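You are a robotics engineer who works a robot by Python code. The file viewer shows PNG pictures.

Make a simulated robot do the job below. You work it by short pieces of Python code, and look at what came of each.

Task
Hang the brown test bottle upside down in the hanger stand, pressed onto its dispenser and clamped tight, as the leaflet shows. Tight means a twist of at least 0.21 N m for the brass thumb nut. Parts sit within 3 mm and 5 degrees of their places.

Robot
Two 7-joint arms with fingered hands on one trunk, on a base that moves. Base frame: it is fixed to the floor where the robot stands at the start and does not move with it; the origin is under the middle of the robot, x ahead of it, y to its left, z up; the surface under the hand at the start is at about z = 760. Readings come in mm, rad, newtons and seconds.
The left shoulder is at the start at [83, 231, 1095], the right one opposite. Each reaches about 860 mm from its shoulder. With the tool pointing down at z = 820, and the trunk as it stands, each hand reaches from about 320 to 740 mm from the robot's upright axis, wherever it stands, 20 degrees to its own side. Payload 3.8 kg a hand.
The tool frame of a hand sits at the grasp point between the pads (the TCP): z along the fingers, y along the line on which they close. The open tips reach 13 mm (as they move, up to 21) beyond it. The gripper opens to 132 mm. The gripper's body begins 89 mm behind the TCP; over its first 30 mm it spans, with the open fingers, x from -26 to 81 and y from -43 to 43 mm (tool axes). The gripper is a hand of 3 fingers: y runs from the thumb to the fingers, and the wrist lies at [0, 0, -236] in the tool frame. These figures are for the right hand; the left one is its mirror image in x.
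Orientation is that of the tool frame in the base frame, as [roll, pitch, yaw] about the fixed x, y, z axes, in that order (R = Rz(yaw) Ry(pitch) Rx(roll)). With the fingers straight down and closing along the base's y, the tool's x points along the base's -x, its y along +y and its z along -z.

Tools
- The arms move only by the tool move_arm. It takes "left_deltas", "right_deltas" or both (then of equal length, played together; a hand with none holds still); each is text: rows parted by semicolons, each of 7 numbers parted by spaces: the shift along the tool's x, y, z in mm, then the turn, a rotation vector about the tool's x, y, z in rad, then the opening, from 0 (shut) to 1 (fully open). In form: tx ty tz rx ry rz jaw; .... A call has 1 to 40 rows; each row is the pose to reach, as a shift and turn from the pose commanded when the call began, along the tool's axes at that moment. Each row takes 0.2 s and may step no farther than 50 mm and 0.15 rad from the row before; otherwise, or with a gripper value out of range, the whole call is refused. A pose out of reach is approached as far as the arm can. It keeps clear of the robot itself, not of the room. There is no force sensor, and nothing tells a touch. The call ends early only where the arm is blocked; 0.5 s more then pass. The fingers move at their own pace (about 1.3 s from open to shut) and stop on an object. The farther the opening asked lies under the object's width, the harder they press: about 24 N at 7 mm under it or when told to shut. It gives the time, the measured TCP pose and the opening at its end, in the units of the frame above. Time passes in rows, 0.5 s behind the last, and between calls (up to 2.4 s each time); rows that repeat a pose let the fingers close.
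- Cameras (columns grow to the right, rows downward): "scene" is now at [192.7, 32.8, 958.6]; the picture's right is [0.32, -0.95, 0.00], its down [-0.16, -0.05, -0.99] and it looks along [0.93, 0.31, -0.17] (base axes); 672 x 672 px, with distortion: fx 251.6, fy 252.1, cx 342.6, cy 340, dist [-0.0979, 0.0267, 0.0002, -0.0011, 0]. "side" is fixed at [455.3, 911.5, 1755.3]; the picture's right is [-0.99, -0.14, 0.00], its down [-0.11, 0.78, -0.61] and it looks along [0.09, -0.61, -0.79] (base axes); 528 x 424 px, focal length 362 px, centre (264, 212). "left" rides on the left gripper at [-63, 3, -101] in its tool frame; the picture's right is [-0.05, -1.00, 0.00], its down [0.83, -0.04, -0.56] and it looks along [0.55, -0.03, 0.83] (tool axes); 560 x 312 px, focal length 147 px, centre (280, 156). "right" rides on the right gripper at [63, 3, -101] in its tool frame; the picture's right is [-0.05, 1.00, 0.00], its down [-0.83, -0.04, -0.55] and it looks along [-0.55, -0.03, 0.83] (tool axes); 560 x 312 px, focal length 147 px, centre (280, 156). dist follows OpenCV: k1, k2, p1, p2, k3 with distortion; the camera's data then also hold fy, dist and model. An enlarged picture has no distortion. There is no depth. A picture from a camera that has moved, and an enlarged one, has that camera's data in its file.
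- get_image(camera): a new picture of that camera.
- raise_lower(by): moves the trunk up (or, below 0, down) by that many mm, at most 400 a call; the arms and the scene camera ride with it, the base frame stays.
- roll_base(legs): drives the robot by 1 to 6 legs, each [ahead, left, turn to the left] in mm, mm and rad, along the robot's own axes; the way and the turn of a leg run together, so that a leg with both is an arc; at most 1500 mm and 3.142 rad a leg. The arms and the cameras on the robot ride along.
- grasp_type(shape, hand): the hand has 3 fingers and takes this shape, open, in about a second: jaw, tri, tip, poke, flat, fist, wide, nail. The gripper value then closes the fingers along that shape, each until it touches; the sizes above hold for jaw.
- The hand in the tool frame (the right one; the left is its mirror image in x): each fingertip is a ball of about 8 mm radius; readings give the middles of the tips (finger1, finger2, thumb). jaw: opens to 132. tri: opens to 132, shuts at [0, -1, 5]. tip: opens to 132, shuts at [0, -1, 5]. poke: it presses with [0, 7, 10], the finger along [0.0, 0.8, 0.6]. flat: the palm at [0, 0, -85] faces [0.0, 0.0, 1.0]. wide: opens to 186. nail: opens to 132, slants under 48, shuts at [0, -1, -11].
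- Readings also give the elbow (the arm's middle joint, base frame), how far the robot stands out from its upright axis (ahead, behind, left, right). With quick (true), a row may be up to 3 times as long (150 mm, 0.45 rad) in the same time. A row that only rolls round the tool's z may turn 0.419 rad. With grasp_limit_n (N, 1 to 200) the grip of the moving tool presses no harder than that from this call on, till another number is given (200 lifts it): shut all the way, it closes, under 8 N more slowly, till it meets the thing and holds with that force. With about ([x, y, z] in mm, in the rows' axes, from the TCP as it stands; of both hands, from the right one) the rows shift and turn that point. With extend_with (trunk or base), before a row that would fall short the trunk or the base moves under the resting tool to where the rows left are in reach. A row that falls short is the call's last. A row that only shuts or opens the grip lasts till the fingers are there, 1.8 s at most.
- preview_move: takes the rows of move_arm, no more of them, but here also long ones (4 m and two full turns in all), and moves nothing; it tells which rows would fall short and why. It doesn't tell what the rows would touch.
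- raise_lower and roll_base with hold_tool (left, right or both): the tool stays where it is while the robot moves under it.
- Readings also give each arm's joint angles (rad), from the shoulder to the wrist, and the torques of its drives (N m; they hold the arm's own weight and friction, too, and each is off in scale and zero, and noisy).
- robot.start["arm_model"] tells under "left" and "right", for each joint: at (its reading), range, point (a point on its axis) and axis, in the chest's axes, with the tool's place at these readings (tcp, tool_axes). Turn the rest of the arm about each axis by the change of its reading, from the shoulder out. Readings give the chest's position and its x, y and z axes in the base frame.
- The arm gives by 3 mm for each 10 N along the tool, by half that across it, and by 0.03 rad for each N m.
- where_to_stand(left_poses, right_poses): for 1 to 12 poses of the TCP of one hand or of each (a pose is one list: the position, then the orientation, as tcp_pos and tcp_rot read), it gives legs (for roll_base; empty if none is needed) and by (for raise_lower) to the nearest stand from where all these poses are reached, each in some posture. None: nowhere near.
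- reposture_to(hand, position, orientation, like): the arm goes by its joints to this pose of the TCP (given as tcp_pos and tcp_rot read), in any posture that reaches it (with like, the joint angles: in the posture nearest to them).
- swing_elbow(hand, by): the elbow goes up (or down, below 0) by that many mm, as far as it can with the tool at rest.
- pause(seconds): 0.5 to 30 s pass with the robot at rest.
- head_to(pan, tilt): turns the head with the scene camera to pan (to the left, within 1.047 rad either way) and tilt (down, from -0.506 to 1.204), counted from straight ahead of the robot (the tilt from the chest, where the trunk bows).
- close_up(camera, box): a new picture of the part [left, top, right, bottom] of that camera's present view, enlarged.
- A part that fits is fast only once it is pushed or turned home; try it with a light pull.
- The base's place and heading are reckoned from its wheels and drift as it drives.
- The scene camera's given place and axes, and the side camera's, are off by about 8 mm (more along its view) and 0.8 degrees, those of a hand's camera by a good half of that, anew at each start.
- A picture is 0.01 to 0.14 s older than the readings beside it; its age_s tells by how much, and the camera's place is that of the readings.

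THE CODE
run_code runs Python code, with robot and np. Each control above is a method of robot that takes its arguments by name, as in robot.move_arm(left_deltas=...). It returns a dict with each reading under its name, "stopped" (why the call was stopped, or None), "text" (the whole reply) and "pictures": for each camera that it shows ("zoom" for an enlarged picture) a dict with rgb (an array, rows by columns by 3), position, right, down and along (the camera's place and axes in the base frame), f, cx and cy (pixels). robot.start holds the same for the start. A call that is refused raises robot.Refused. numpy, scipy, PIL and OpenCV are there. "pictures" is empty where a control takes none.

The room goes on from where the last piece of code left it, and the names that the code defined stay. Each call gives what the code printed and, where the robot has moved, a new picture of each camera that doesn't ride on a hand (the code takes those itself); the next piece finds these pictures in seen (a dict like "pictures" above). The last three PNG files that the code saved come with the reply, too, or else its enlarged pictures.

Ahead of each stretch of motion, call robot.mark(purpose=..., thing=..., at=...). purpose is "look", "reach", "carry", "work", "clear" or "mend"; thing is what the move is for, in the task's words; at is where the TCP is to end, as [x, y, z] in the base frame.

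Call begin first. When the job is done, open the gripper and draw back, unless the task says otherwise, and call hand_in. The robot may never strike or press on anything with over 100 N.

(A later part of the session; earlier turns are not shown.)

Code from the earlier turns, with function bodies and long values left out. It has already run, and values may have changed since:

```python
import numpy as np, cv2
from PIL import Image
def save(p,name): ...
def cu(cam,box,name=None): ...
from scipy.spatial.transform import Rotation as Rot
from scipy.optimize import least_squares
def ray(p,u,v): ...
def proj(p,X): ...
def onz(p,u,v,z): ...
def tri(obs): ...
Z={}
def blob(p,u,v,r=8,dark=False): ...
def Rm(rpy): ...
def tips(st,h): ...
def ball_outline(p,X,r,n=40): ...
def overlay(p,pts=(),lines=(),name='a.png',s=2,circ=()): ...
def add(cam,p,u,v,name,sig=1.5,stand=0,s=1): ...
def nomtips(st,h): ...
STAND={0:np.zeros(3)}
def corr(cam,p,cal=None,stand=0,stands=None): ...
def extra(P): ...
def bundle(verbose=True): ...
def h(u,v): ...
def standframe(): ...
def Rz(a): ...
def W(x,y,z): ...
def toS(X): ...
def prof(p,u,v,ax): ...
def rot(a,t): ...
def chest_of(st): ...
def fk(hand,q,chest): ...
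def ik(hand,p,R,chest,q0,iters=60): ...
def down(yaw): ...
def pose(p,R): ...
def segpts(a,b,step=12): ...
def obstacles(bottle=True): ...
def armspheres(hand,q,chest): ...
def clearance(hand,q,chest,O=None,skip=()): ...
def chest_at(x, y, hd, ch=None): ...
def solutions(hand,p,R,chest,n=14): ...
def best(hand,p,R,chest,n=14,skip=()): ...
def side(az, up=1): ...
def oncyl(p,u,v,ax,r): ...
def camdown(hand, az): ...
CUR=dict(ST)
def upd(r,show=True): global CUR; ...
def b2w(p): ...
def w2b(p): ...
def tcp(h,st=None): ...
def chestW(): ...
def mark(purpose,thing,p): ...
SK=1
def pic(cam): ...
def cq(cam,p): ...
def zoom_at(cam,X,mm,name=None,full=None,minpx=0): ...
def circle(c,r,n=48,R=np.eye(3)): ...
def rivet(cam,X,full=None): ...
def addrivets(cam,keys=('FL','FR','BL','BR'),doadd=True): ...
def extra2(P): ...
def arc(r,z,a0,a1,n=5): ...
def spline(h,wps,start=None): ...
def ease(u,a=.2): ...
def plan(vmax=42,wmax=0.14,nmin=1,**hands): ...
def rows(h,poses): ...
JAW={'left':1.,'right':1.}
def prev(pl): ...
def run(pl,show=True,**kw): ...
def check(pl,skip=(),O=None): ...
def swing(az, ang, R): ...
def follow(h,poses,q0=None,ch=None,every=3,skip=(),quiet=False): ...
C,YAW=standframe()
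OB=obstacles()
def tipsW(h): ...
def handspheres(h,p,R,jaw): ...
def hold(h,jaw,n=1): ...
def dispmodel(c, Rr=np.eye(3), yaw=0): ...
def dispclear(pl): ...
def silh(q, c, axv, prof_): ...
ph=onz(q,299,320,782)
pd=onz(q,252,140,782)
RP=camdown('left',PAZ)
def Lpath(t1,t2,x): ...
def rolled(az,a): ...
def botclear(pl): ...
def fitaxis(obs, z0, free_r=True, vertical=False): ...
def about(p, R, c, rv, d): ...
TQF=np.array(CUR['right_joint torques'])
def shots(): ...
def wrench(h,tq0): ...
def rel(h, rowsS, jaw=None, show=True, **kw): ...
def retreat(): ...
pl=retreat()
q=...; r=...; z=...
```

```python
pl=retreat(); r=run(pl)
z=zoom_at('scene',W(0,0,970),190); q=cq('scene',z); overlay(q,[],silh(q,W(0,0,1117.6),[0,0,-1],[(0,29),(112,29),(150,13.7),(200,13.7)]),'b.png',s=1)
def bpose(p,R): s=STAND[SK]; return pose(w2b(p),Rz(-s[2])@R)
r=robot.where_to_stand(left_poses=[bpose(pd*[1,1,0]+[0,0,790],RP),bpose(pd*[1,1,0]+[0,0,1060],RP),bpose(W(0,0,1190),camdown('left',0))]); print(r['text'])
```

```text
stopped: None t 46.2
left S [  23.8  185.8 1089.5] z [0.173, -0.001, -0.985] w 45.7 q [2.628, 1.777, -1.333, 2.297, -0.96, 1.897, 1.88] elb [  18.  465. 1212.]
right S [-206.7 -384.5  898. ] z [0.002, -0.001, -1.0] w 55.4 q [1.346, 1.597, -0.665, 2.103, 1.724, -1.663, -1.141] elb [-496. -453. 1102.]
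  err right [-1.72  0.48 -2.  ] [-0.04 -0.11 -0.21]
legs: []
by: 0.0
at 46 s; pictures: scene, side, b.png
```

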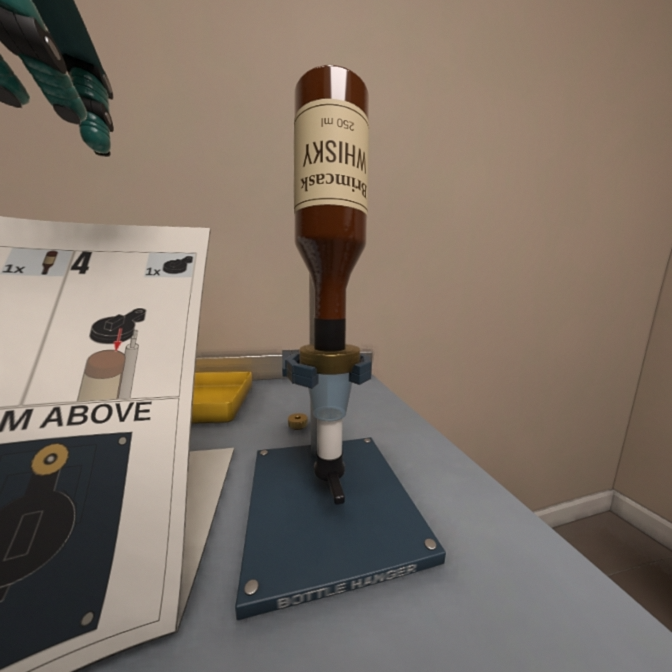

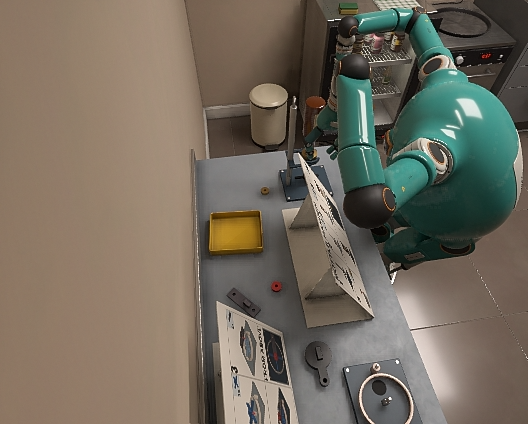

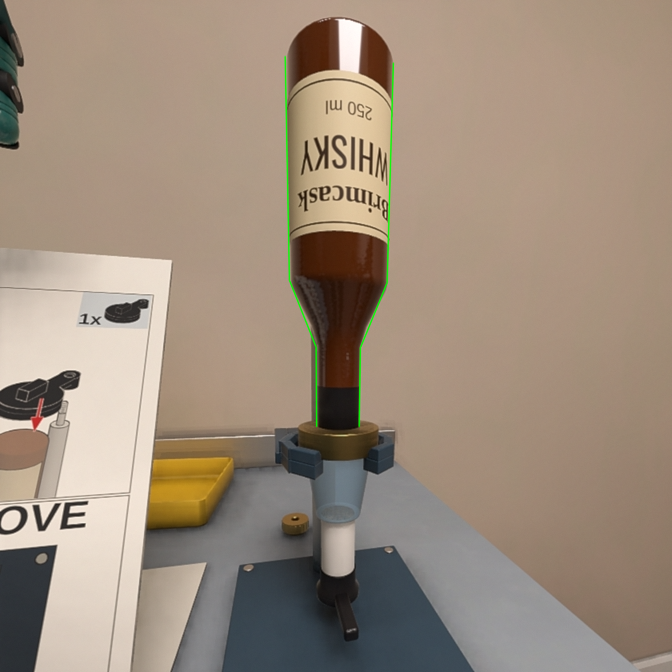

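```python
mark('reach','clamp plate',pd*[1,1,0]+[0,0,795])
r=upd(robot.raise_lower(by=100)); print(r['text'])
```

```text
stopped: None t 48.0
left S [  26.9  185.7 1187.4] z [0.167, 0.005, -0.986] w 45.8 q [1.719, 1.55, -0.78, 2.155, -1.108, 1.96, 1.85] elb [   8.  456. 1301.]
right S [-204.2 -383.9  995.7] z [-0.001, 0.004, -1.0] w 55.5 q [1.082, 1.29, -0.646, 1.89, 1.571, -1.801, -1.222] elb [-492. -430. 1164.]
t: 48.0
left_tcp_pos: [415.9, 193.4, 1187.4]
left_tcp_rot: [-2.975, -0.024, -1.102]
left_grip_width: 45.8
left_shape: jaw
left_fingertips: [[-12.0, 31.2, 5.1], [12.2, 30.3, 4.8], [0.4, -32.5, 4.3]]
left_joint angles: [1.719, 1.55, -0.78, 2.155, -1.108, 1.96, 1.85]
left_joint torques: [8.43, 3.23, 5.03, -2.27, 0.02, 0.15, 0.02]
left_elbow: [318.3, 446.5, 1300.6]
right_tcp_pos: [361.9, -419.0, 995.7]
right_tcp_rot: [3.138, -0.001, -2.936]
right_grip_width: 55.5
right_shape: jaw
right_fingertips: [[12.3, 36.2, 5.5], [-11.9, 36.2, 5.1], [-0.6, -36.7, 4.3]]
right_joint angles: [1.082, 1.29, -0.646, 1.89, 1.571, -1.801, -1.222]
right_joint torques: [9.67, 8.1, 5.22, 0.84, 0.15, -0.12, 0.06]
right_elbow: [99.7, -547.1, 1163.9]
trunk travel left (down, up): [-475.0, 7.0]
robot x, y, heading: [27.1, -2.6, -0.255]
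stands out: [481.0, 280.0, 577.0, 582.0]
chest position: [17.7, -1.4, 1178.2]
chest axes: [[0.955, -0.2506, -0.1584], [0.2538, 0.9673, 0.0001], [0.1532, -0.0403, 0.9874]]
head pan, tilt: [0.323, 0.171]
at 48 s; pictures: scene, side
```

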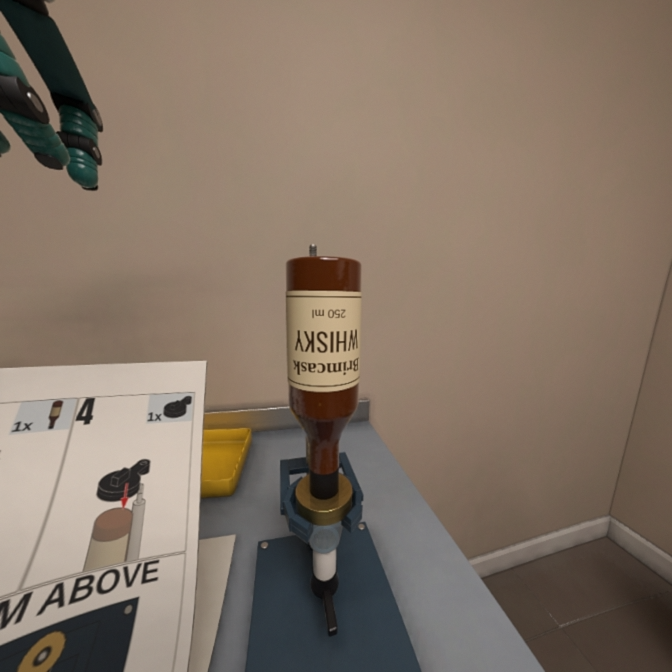

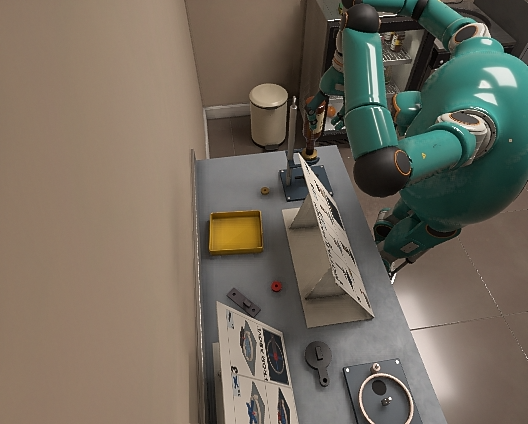

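```python
print(CUR['t'],CUR['robot x, y, heading'],JAW)
x,y,hd=CUR['robot x, y, heading']; c=chest_of(CUR); Q=Rz(hd).T
CH1=(Q@(c[0]-[x,y,0]),Q@c[1]); print(CH1)
print('robot in stand frame',toS(b2w([x,y,0])),np.degrees(hd+STAND[SK][2]-YAW))
print('scene cam',toS(cq('scene',pic('scene'))['position']))
def ride(h,b):  # hand pose after the base has gone to stand pose b
    x,y,hd=CUR['robot x, y, heading']; p,R=tcp(h); o=b2w([x,y,0]); Q=Rz(YAW+np.radians(b[2])-hd-STAND[SK][2])
    return W(b[0],b[1],0)+Q@(p-o),Q@R,JAW[h]
def plan_from(h,start,wps,vmax=40):
    f=spline(h,wps,start)
    for n in range(4,81):
        o=[f(min(s,1.)) for s in ease(np.arange(n+1)/n)]
        if all(np.linalg.norm(b[0]-a[0])<=vmax and Rot.from_matrix(a[1].T@b[1]).magnitude()<=.14 for a,b in zip(o[:-1],o[1:])): return o[1:]
pz=pd*[1,1,0]
for b in [(-400,113,-31.6),(-400,113,-15),(-385,130,-12),(-380,150,-15)]:
    ch=chest_at(*b,ch=CH1); st=ride('left',b); print('BASE',b,'left starts',toS(st[0]),'right',toS(ride('right',b)[0]))
    P1=plan_from('left',st,[(W(85,560,1110),swing(30,15,camdown('left',97)),.35),(W(100,606,990),swing(45,6,RP),.35),(pz+[0,0,790],RP,.35)])
    q,ok=follow('left',P1,ch=ch,quiet=True); print('  pick',ok,q.round(2),toS(fk('left',q,ch)[2][3]).round(),clearance('left',q,ch,skip=('bottle','neck','fork')))
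    P2=plan_from('left',P1[-1],[(W(100,612,990),swing(45,6,RP),0),(W(80,560,1110),swing(30,12,camdown('left',80)),0),(W(30,300,1175),swing(0,10,camdown('left',40)),0),(W(0,90,1195),camdown('left',8),0),(W(0,0,1188),camdown('left',0),0),(W(0,0,1145),camdown('left',0),0)])
    q,ok=follow('left',P2,q0=q,ch=ch,quiet=True); print('  place',ok,q.round(2),toS(fk('left',q,ch)[2][3]).round())
```

```text
48.0 [27.1, -2.6, -0.255] {'left': 0.35, 'right': 0.42}
(array([  -9.4 ,   -1.21, 1178.2 ]), array([[ 0.99,  0.  ,  0.16],
       [-0.  ,  1.  , -0.  ],
       [-0.16,  0.  ,  0.99]]))
robot in stand frame [-402.28  112.32    0.  ] -31.654843494254646
scene cam [-195.67   31.52 1091.34]
BASE (-400, 113, -31.6) left starts [  29.1   186.84 1187.4 ] right [-201.48 -383.06  995.7 ]
  pick True [ 1.6   1.94 -2.57  1.5  -0.86  0.59 -0.1 ] [ -77.  561. 1263.] {'post': 371, 'leaf': 34, 'leaf2': 90, 'self': 286}
  place True [ 1.82  0.96 -0.99  1.82 -1.23  1.87  0.32] [  63.  276. 1284.]
BASE (-400, 113, -15) left starts [  -9.88  306.35 1187.4 ] right [ -68.04 -305.67  995.7 ]
  pick True [ 0.94  1.63 -1.44  1.38 -1.26  0.92  0.17] [-142.  613. 1201.] {'post': 444, 'leaf': 36, 'leaf2': 90, 'self': 285}
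  place True [ 1.89  0.6  -1.    1.54 -1.34  1.9   0.11] [   3.  281. 1280.]
BASE (-385, 130, -12) left starts [  -5.53  343.5  1187.4 ] right [ -31.58 -270.72  995.7 ]
  pick True [ 0.92  1.59 -1.34  1.46 -1.38  0.96  0.28] [-147.  639. 1192.] {'post': 456, 'leaf': 37, 'leaf2': 90, 'self': 283}
  place True [ 1.93  0.49 -1.    1.47 -1.36  1.89  0.11] [   2.  282. 1282.]
BASE (-380, 150, -15) left starts [  10.12  343.35 1187.4 ] right [ -48.04 -268.67  995.7 ]
  pick True [ 0.95  1.67 -1.45  1.57 -1.37  0.88  0.35] [-130.  653. 1211.] {'post': 455, 'leaf': 39, 'leaf2': 90, 'self': 286}
  place True [ 1.93  0.49 -1.    1.47 -1.36  1.89  0.15] [  14.  282. 1282.]
at 48 s; pictures: none, as the robot has not moved
```

```python
W1=[(W(75,400,1150),swing(15,14,camdown('left',98)),.35),(W(95,570,1090),swing(35,13,camdown('left',95)),.35),(W(100,606,990),swing(45,5,RP),.35)]
pl=plan(left=W1+[(pz+[0,0,790],RP,.35)]); check(pl,skip=('bottle','neck','fork')); follow('left',pl['left'],every=2,skip=('bottle','neck','fork','post')); r=prev(pl)
```

```text
left {'post': (169, 0), 'leaf': (36, 18), 'leaf2': (36, 23), 'table': (15, 23)}
0 True [ 1.71  1.57 -0.78  2.16 -1.11  1.96  1.83] [   7.  461. 1299.] {'leaf': 222, 'leaf2': 375, 'self': 246}
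2 True [ 1.66  1.68 -0.76  2.18 -1.11  1.94  1.73] [ -15.  491. 1299.] {'leaf': 228, 'leaf2': 388, 'self': 256}
4 True [ 1.55  1.93 -0.76  2.2  -1.13  1.84  1.47] [ -74.  542. 1305.] {'leaf': 217, 'leaf2': 427, 'self': 279}
6 True [ 1.49  2.21 -0.88  2.2  -1.16  1.69  1.16] [-152.  576. 1318.] {'leaf': 201, 'leaf2': 377, 'self': 277}
8 True [ 1.48  2.39 -1.06  2.15 -1.22  1.58  0.88] [-205.  588. 1321.] {'leaf': 183, 'leaf2': 332, 'self': 266}
10 True [ 1.48  2.49 -1.25  2.02 -1.28  1.5   0.59] [-235.  592. 1319.] {'leaf': 163, 'leaf2': 294, 'self': 259}
12 True [ 1.48  2.52 -1.41  1.91 -1.33  1.42  0.4 ] [-243.  594. 1316.] {'leaf': 136, 'leaf2': 268, 'self': 257}
14 True [ 1.48  2.46 -1.62  1.79 -1.32  1.31  0.24] [-224.  596. 1308.] {'leaf': 92, 'leaf2': 227, 'self': 262}
16 True [ 1.49  2.36 -1.85  1.72 -1.29  1.14  0.16] [-194.  596. 1298.] {'leaf': 46, 'leaf2': 182, 'self': 269}
18 True [ 1.51  2.23 -2.09  1.66 -1.23  0.93  0.13] [-158.  591. 1287.] {'leaf': 37, 'leaf2': 143, 'self': 276}
20 True [ 1.52  2.07 -2.33  1.56 -1.07  0.72  0.03] [-112.  576. 1273.] {'leaf': 39, 'leaf2': 110, 'self': 283}
22 True [ 1.51  1.95 -2.46  1.5  -0.87  0.6  -0.09] [ -81.  562. 1264.] {'leaf': 35, 'leaf2': 92, 'self': 286}
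23 True [ 1.5   1.93 -2.47  1.49 -0.84  0.59 -0.11] [ -77.  559. 1263.] {'leaf': 34, 'leaf2': 90, 'self': 286}
24 rows: every row is in reach
left
at 48 s; pictures: scene, side
```

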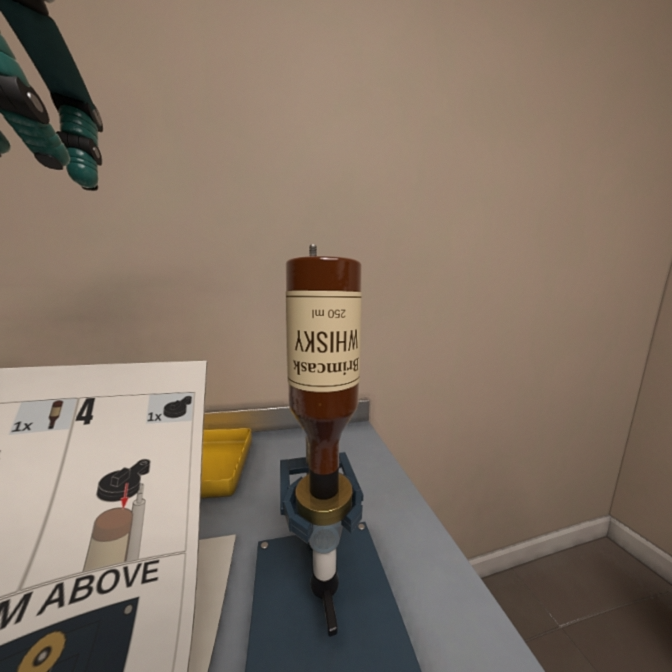

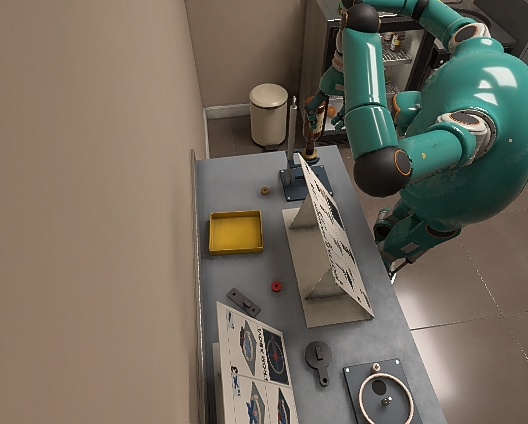

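```python
pl=plan(left=W1+[(pz+[0,0,870],RP,.3)])
mark('reach','clamp plate',pz+[0,0,795]); r=run(pl)
print(clearance('left',CUR['left_joint angles'],chestW()))
Z['p1']=zoom_at('left',pd+Rz(YAW)@[0,20,0],75); q=cq('left',Z['p1']); overlay(q,[pd,ph],[circle(pd,35),circle(ph,13)],'a.png')
Z['p1s']=zoom_at('side',pd+Rz(YAW)@[0,20,20],85); q=cq('side',Z['p1s']); overlay(q,[pd,ph],[circle(pd,35),circle(ph,13)],'b.png')
```

```text
stopped: None t 52.7
left S [101.5 604.9 870.1] z [0.004, -0.002, -1.0] w 39.4 q [1.548, 2.176, -2.187, 1.595, -1.154, 0.904, 0.066] elb [-145.  590. 1281.]
right S [-205.4 -385.1  997.1] z [0.004, 0.002, -1.0] w 55.5 q [1.079, 1.288, -0.649, 1.89, 1.569, -1.799, -1.223] elb [-493. -429. 1166.]
  err left [ 1.02 -1.51  0.1 ] [-0.11 -0.21 -0.08]
{'post': 375, 'leaf': 42, 'fork': 386, 'bottle': 320, 'leaf2': 130, 'neck': 363, 'self': 279}
at 53 s; pictures: scene, side, a.png, b.png
```

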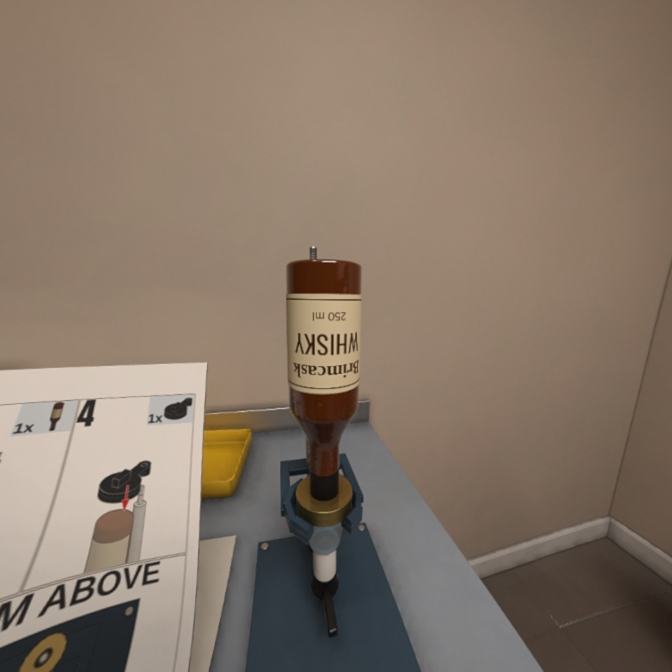

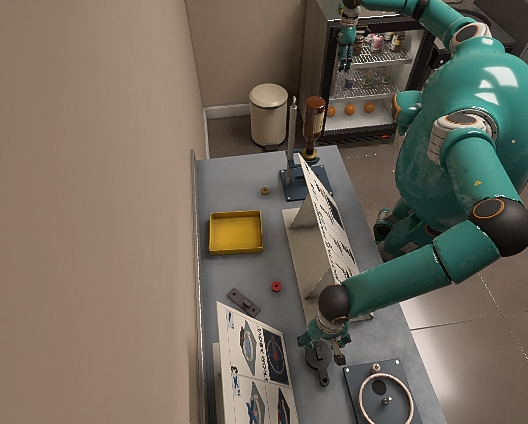

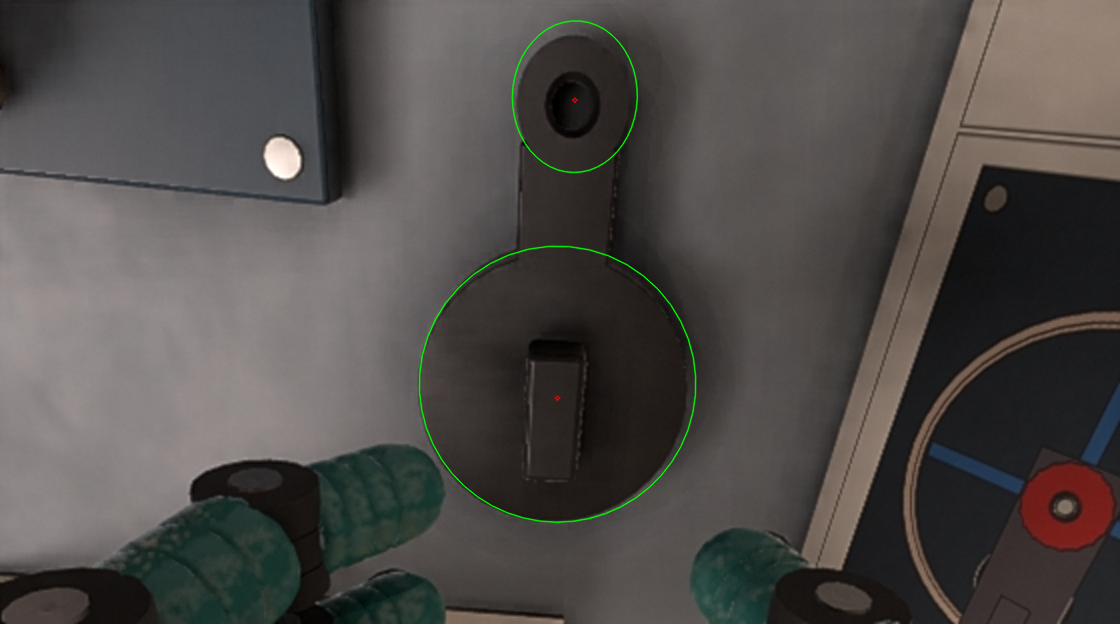

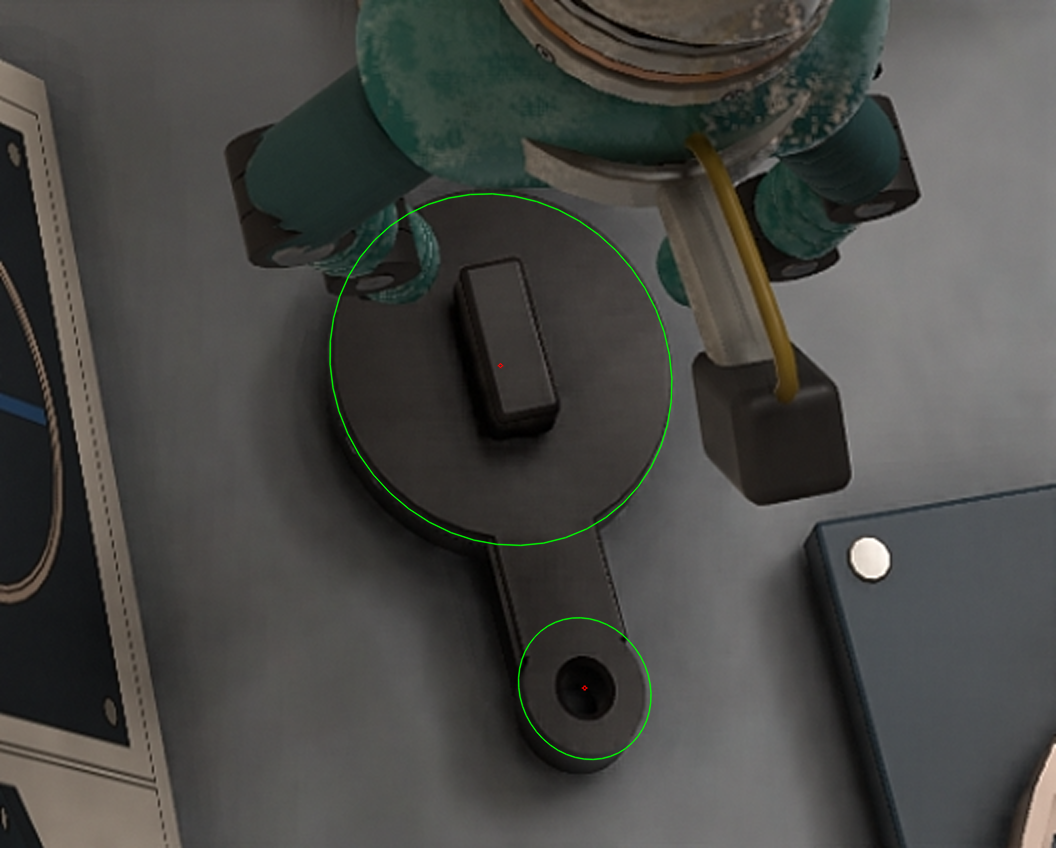

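```python
def bright(p,g=.55,top=140):
    q=dict(p); q['rgb']=(255*np.clip(p['rgb']/top,0,1)**g).astype(np.uint8); return q
Z['p1b']=zoom_at('left',pd+Rz(YAW)@[0,18,0],62); overlay(bright(cq('left',Z['p1b'])),[],[],'a.png')
Z['p1sb']=zoom_at('side',pd+Rz(YAW)@[0,20,0],62); overlay(bright(cq('side',Z['p1sb'])),[],[],'b.png')
overlay(bright(corr('side',Z['sd_plate'])),[],[],'c.png')
```

```text
at 53 s; pictures: a.png, b.png, c.png
```

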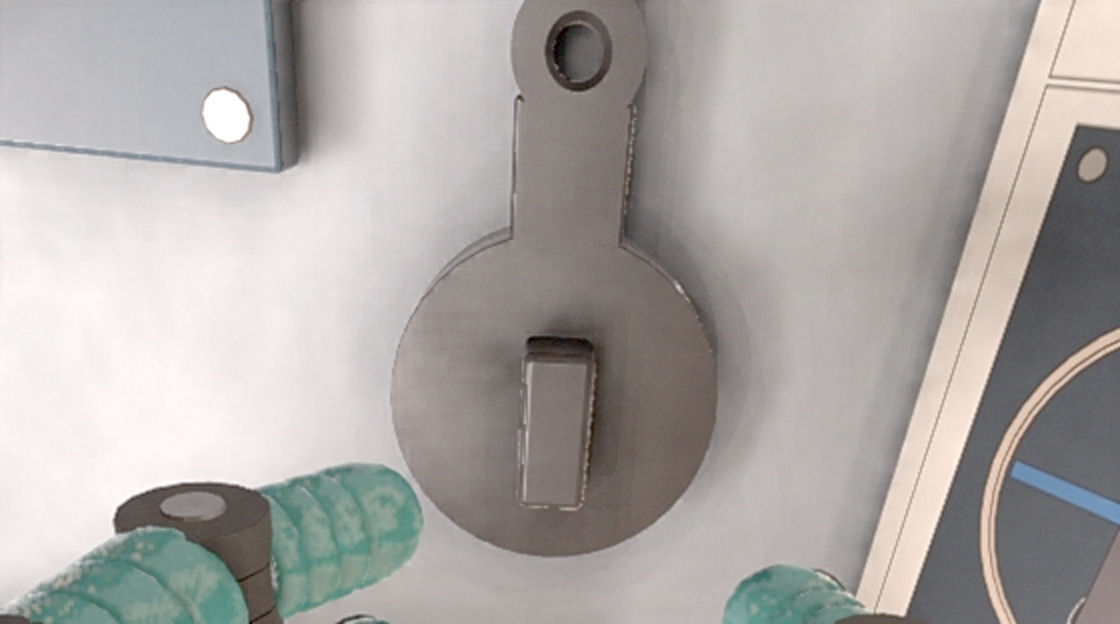

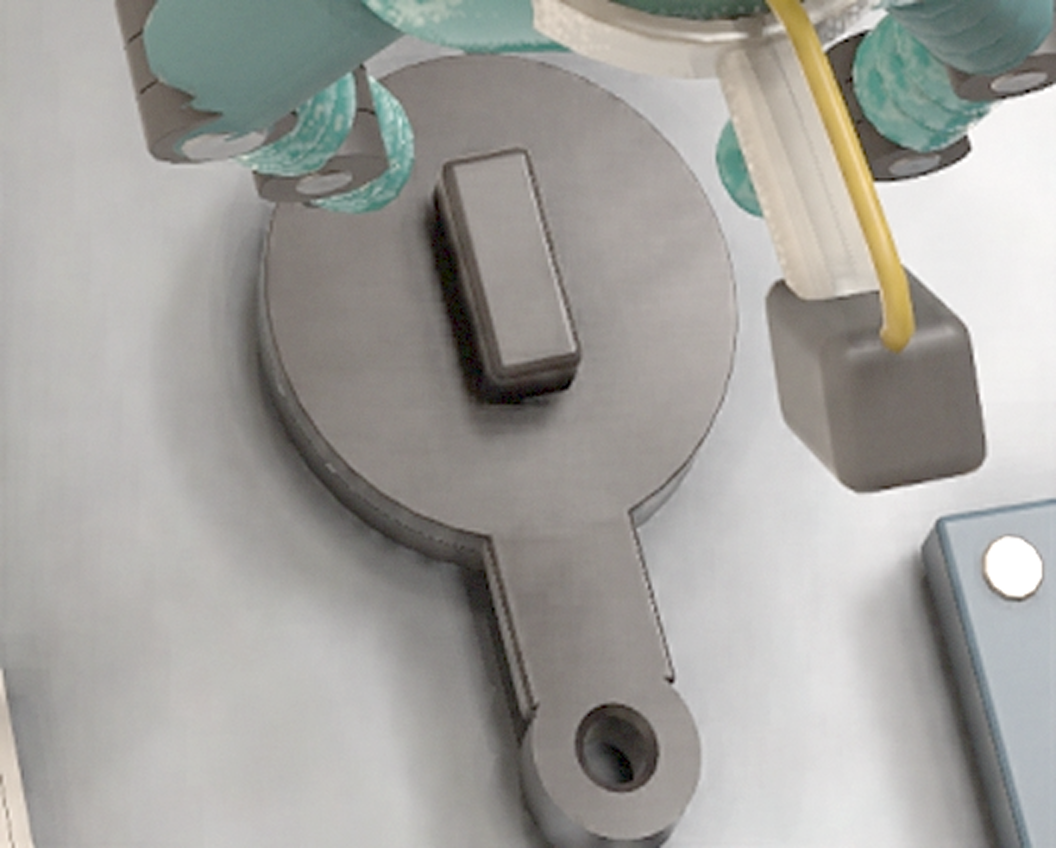

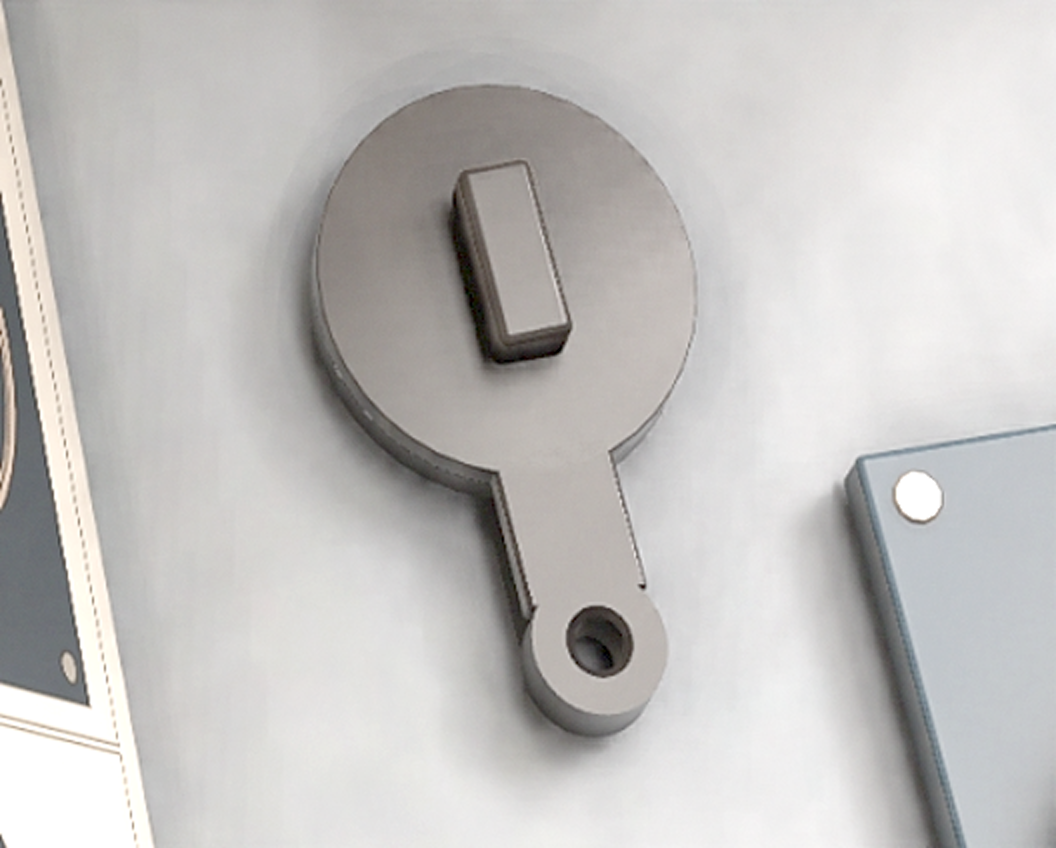

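```python
ql=cq('left',Z['p1b']); qd=corr('side',Z['sd_plate'])
u2=lambda u,v:((u+.5)/2-.5,(v+.5)/2-.5)
def fitplate(q,outl,hole,rib,zfix=None):
    def res(x):
        c=x[:3]; e=np.array([np.cos(x[3]),np.sin(x[3]),0]); r=[np.linalg.norm(onz(q,*u2(*p),c[2])-c)-35 for p in outl]
        r+=list((onz(q,*u2(*hole),c[2])-c-64*e)[:2]); r+=list((onz(q,*u2(*rib),c[2]+x[4])-c)[:2])
        if zfix: r.append((c[2]-zfix)*3)
        return r
    s=least_squares(res,[pd[0],pd[1],778,YAW+np.pi/2,14]); print(toS(s.x[:3]),np.degrees(s.x[3]-YAW),s.x[4],np.round(s.fun,1)); return s.x
xl=fitplate(ql,[(391,395),(717,375),(553,556),(511,239),(619,246),(430,292),(680,292),(445,513),(668,511)],(579,51),(554,438))
xs=fitplate(qd,[(317,265),(697,295),(490,85),(497,473),(611,454),(370,398)],(600,640),(516,249),778)
hc=onz(qd,*u2(600,640),778)
for z in (758,761,764): print(z,'boss bottom radius',np.linalg.norm((onz(qd,*u2(597,737),z)-hc)[:2]),'top',np.linalg.norm((onz(qd,*u2(600,715),778)-hc)[:2]),'disc bottom',np.linalg.norm((onz(qd,*u2(440,476),z)-xs[:3])[:2]))
print('hole dia',np.linalg.norm(onz(ql,*u2(546,51),xl[2])-onz(ql,*u2(612,51),xl[2])),np.linalg.norm(onz(ql,*u2(553,53),xl[2]-1)-onz(ql,*u2(605,53),xl[2]-1)))
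T=tipsW('left'); z=zoom_at('side',tcp('left')[0],60); overlay(cq('side',z),T,[],'a.png',circ=[(t,8) for t in T])
```

```text
[ 99.75 603.86 776.47] 91.08895605176698 17.555637468419395 [ 0.2  0.1 -0.1 -0.2 -0.1 -0.3 -0.1 -0.1 -0.  -0.1  0.3 -0.1 -0. ]
[ 99.07 604.41 778.  ] 91.33440889170534 15.645401019855248 [ 0.1 -0.1 -0.2  0.1  0.3 -0.3  0.1 -0.2  0.1 -0.  -0. ]
758 boss bottom radius 11.687553641538445 top 12.337942054597942 disc bottom 32.8252584470497
761 boss bottom radius 12.293446872565422 top 12.337942054597942 disc bottom 33.664829184159444
764 boss bottom radius 12.915801141534402 top 12.337942054597942 disc bottom 34.50442764334253
hole dia 11.685735372352932 9.26309820456105
at 53 s; pictures: a.png
```

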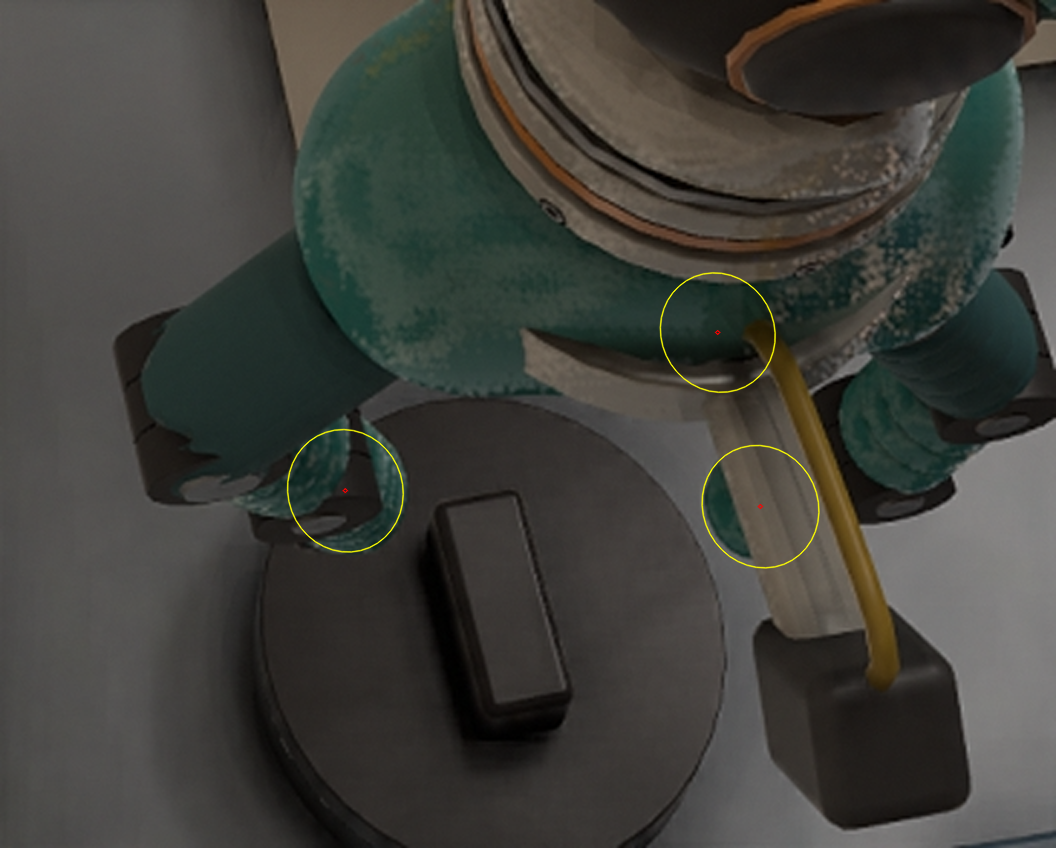

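```python
RP=camdown('left',91.2); pc=W(99.4,604.1,0)
g=pc+RP[:,1]*1.0
pl=plan(left=[(g+[0,0,820],RP,.28),(g+[0,0,794],RP,.27)],vmax=22)
r=run(pl); print(CUR['left_fingertips'],CUR['left_joint torques']); TQL=np.array(CUR['left_joint torques'])
def platemodel(c,az,R=np.eye(3)):  # c: middle of the disc's top
    Q=R@Rz(YAW+np.radians(az)); f=lambda *v:c+Q@np.array(v,float)
    return [circle(c,35,R=Q),circle(f(64,0,0),5.8,R=Q),circle(f(64,0,0),12.3,R=Q),np.array([f(16,7,16),f(16,-7,16),f(-16,-7,16),f(-16,7,16),f(16,7,16)])]
T=tipsW('left'); z=pic('left'); z=cu('left',[130,30,430,197]); Z['p2']=z; overlay(bright(cq('left',z),.7,200),T,platemodel(pc+[0,0,777],91.2),'a.png',circ=[(t,8) for t in T])
z=zoom_at('side',pc+[0,0,790],60); overlay(bright(cq('side',z),.7,200),T,platemodel(pc+[0,0,777],91.2),'b.png',circ=[(t,8) for t in T])
```

```text
stopped: None t 54.2
left S [ 98.9 603.5 794.1] z [0.003, -0.004, -1.0] w 36.0 q [1.386, 1.95, -2.347, 1.518, -0.871, 0.595, -0.091] elb [ -83.  567. 1264.]
right S [-205.6 -385.2  997.3] z [0.004, 0.002, -1.0] w 55.5 q [1.079, 1.288, -0.651, 1.888, 1.567, -1.799, -1.223] elb [-497. -430. 1169.]
  err left [ 0.5  -0.59  0.1 ] [-0.23 -0.15 -0.09]
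[[-12.4, 26.1, 6.5], [12.4, 27.3, 5.3], [0.1, -28.3, 3.8]] [2.59, 6.71, 3.18, -2.12, -0.03, 0.04, 0.01]
at 54 s; pictures: scene, side, a.png, b.png
```

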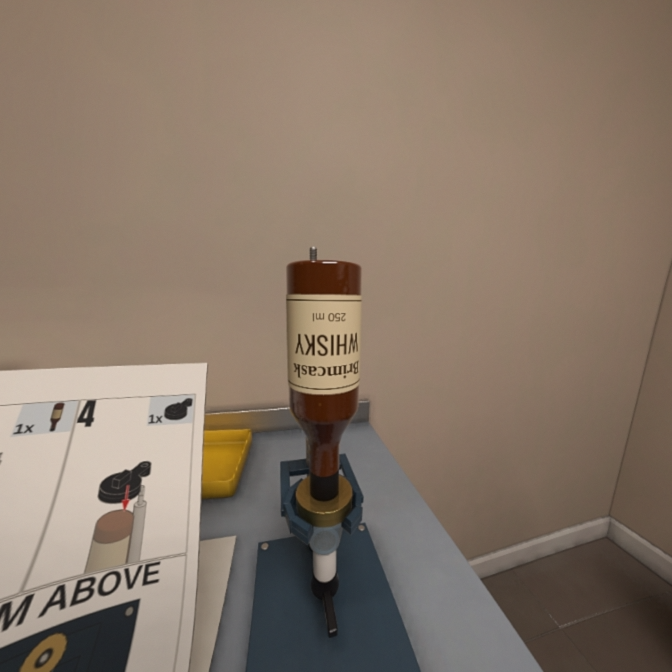

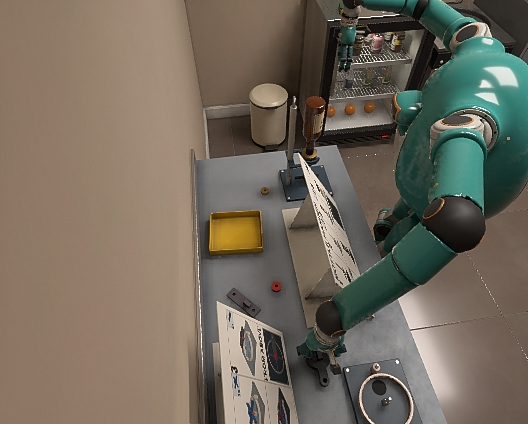

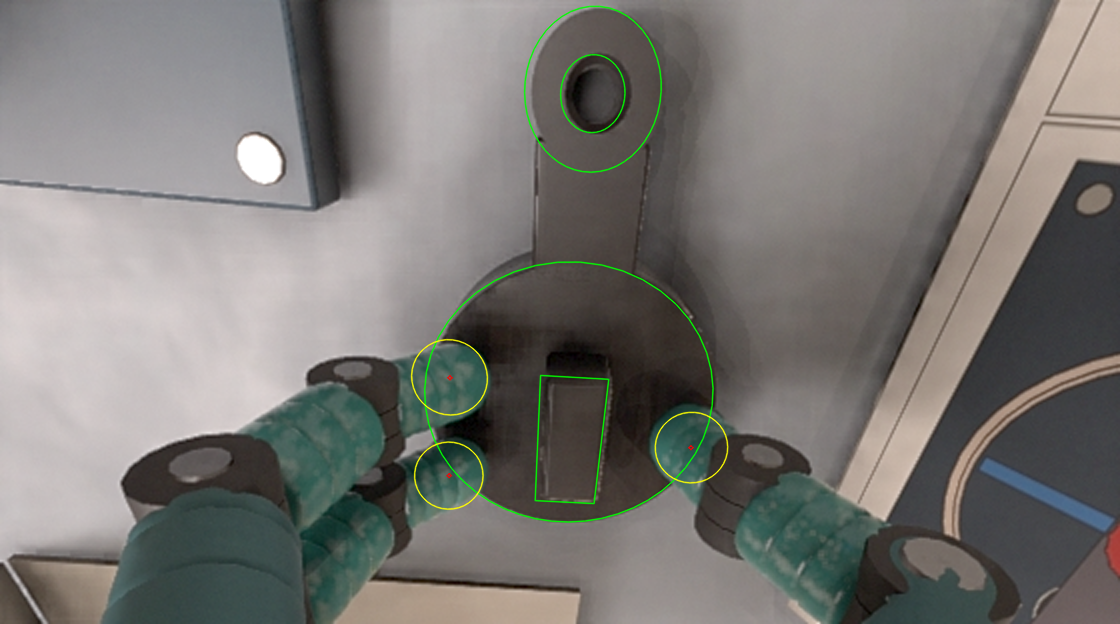

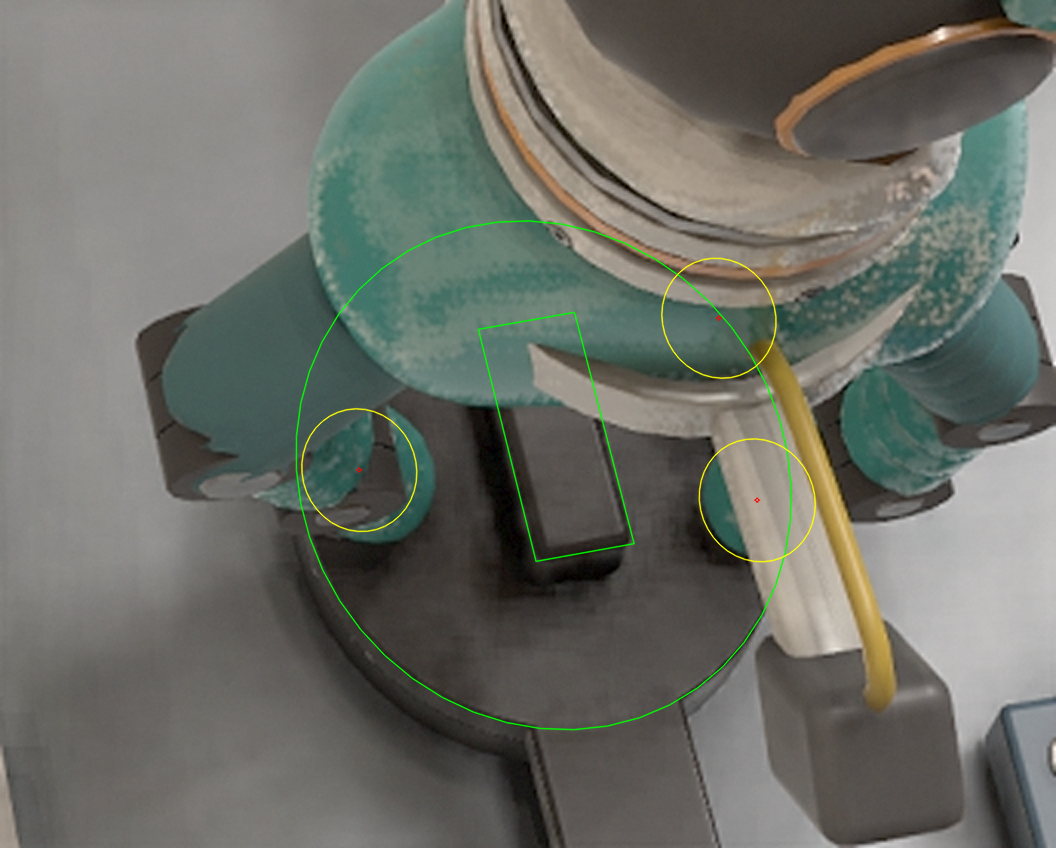

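```python
r=run(hold('left',0.0),grasp_limit_n=22); print(CUR['left_fingertips'],wrench('left',TQL))
z=cu('left',[130,30,430,197]); Z['p3']=z; overlay(bright(cq('left',z),.7,200),[],platemodel(pc+[0,0,777],91.2),'a.png')
p,R=tcp('left'); RT=camdown('left',0)
def carry():
    p,R=tcp('left')
    return plan(left=[(W(100,608,990),swing(45,4,RP),0),(W(92,575,1105),swing(35,11,camdown('left',82)),0),(W(70,400,1170),swing(15,12,camdown('left',52)),0),(W(30,180,1200),swing(0,5,camdown('left',20)),0),(W(3,40,1200),camdown('left',3),0),(W(0,0,1188)+RT[:,1]*1.0,RT,0)])
pl=carry(); check(pl); follow('left',pl['left'],every=3,skip=('bottle','neck','fork')); r=prev(pl)
```

```text
stopped: None t 55.7
left S [ 99.  603.1 794.2] z [0.003, -0.004, -1.0] w 8.6 q [1.386, 1.951, -2.346, 1.52, -0.873, 0.597, -0.089] elb [ -83.  567. 1264.]
right S [-205.5 -385.2  997.2] z [0.004, 0.002, -1.0] w 55.5 q [1.079, 1.288, -0.651, 1.888, 1.567, -1.799, -1.223] elb [-497. -430. 1169.]
  err left [ 0.1  -0.35  0.1 ] [0. 0. 0.]
[[-12.6, 10.8, 5.9], [11.9, 11.7, 4.9], [0.1, -14.6, 3.7]] (array([-0.4,  0.2,  1.1]), array([-0.44, -0.84, -0.33, -0.48,  0.16, -0.07, -0.06]))
left {'post': (52, 30), 'leaf': (38, 5), 'fork': (265, 30), 'bottle': (49, 30), 'leaf2': (60, 0), 'neck': (156, 30), 'table': (22, 0)}
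0 True [ 1.39  1.96 -2.34  1.53 -0.9   0.61 -0.07] [ -85.  566. 1267.] {'post': 376, 'leaf': 34, 'leaf2': 95, 'self': 286}
3 True [ 1.44  2.11 -2.2   1.6  -1.1   0.77  0.05] [-123.  582. 1281.] {'post': 375, 'leaf': 39, 'leaf2': 119, 'self': 282}
6 True [ 1.46  2.31 -1.91  1.69 -1.25  1.07  0.13] [-181.  596. 1298.] {'post': 375, 'leaf': 41, 'leaf2': 170, 'self': 272}
9 True [ 1.46  2.45 -1.57  1.77 -1.29  1.37  0.11] [-224.  598. 1311.] {'post': 375, 'leaf': 107, 'leaf2': 235, 'self': 262}
12 True [ 1.49  2.5  -1.3   1.9  -1.28  1.54  0.07] [-239.  596. 1317.] {'post': 375, 'leaf': 167, 'leaf2': 292, 'self': 258}
15 True [ 1.52  2.36 -1.04  2.09 -1.19  1.68  0.14] [-200.  592. 1317.] {'post': 375, 'leaf': 203, 'leaf2': 342, 'self': 268}
18 True [ 1.54  2.05 -0.81  2.13 -1.1   1.84  0.27] [-109.  564. 1311.] {'post': 305, 'leaf': 226, 'leaf2': 405, 'self': 284}
21 True [ 1.65  1.61 -0.72  2.08 -1.07  2.    0.43] [  -2.  477. 1296.] {'post': 225, 'leaf': 223, 'leaf2': 378, 'self': 269}
24 True [ 1.79  1.24 -0.83  1.94 -1.1   2.01  0.43] [  47.  368. 1299.] {'post': 159, 'leaf': 211, 'leaf2': 372, 'self': 249}
27 True [ 1.84  0.99 -0.89  1.77 -1.16  2.    0.34] [  56.  288. 1299.] {'post': 134, 'leaf': 210, 'leaf2': 403, 'self': 250}
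30 True [ 1.85  0.92 -0.91  1.72 -1.21  1.98  0.31] [  56.  265. 1295.] {'post': 123, 'leaf': 207, 'leaf2': 414, 'self': 243}
31 rows: every row is in reach
left
at 56 s; pictures: scene, side, a.png
```

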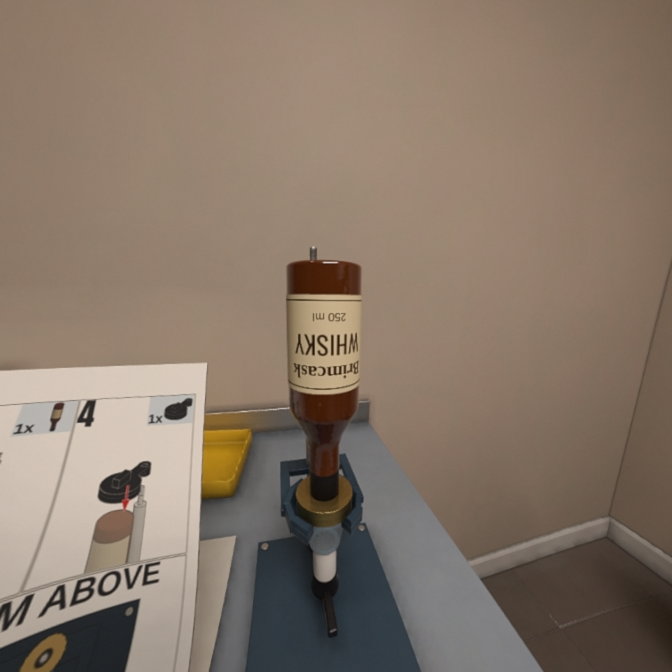

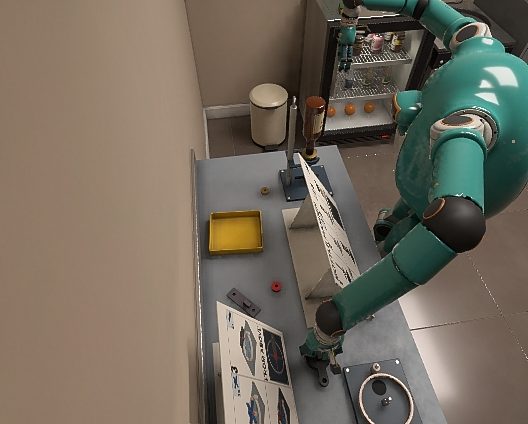

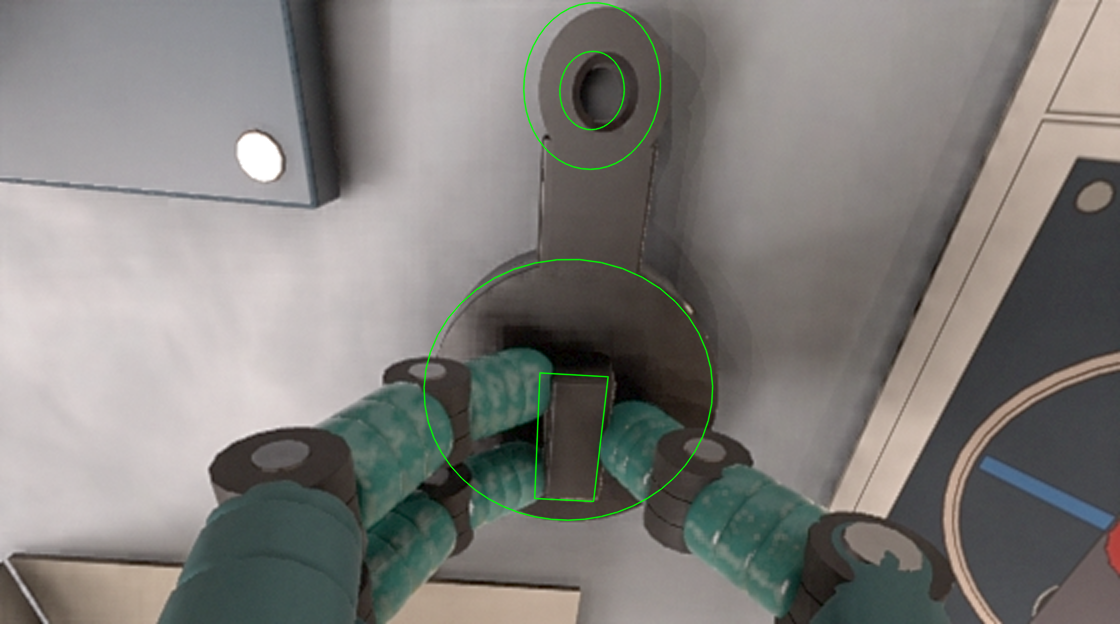

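```python
p,R=tcp('left'); mark('carry','clamp plate',W(0,0,1144))
r=run(plan(left=[(p+[0,0,90],R,0)],vmax=30),show=False); print(CUR['left_grip_width'],CUR['left_fingertips'])
z=cu('left',[130,30,430,197]); Z['p4']=z
im=np.vstack([bright(Z['p3'],.7,200)['rgb'],bright(z,.7,200)['rgb']]); Image.fromarray(cv2.resize(im,None,fx=1.6,fy=1.6,interpolation=cv2.INTER_CUBIC)).save('a.png')
```

```text
8.7 [[-12.6, 10.8, 5.9], [12.8, 11.3, 5.0], [0.1, -13.8, 4.3]]
at 57 s; pictures: scene, side, a.png
```

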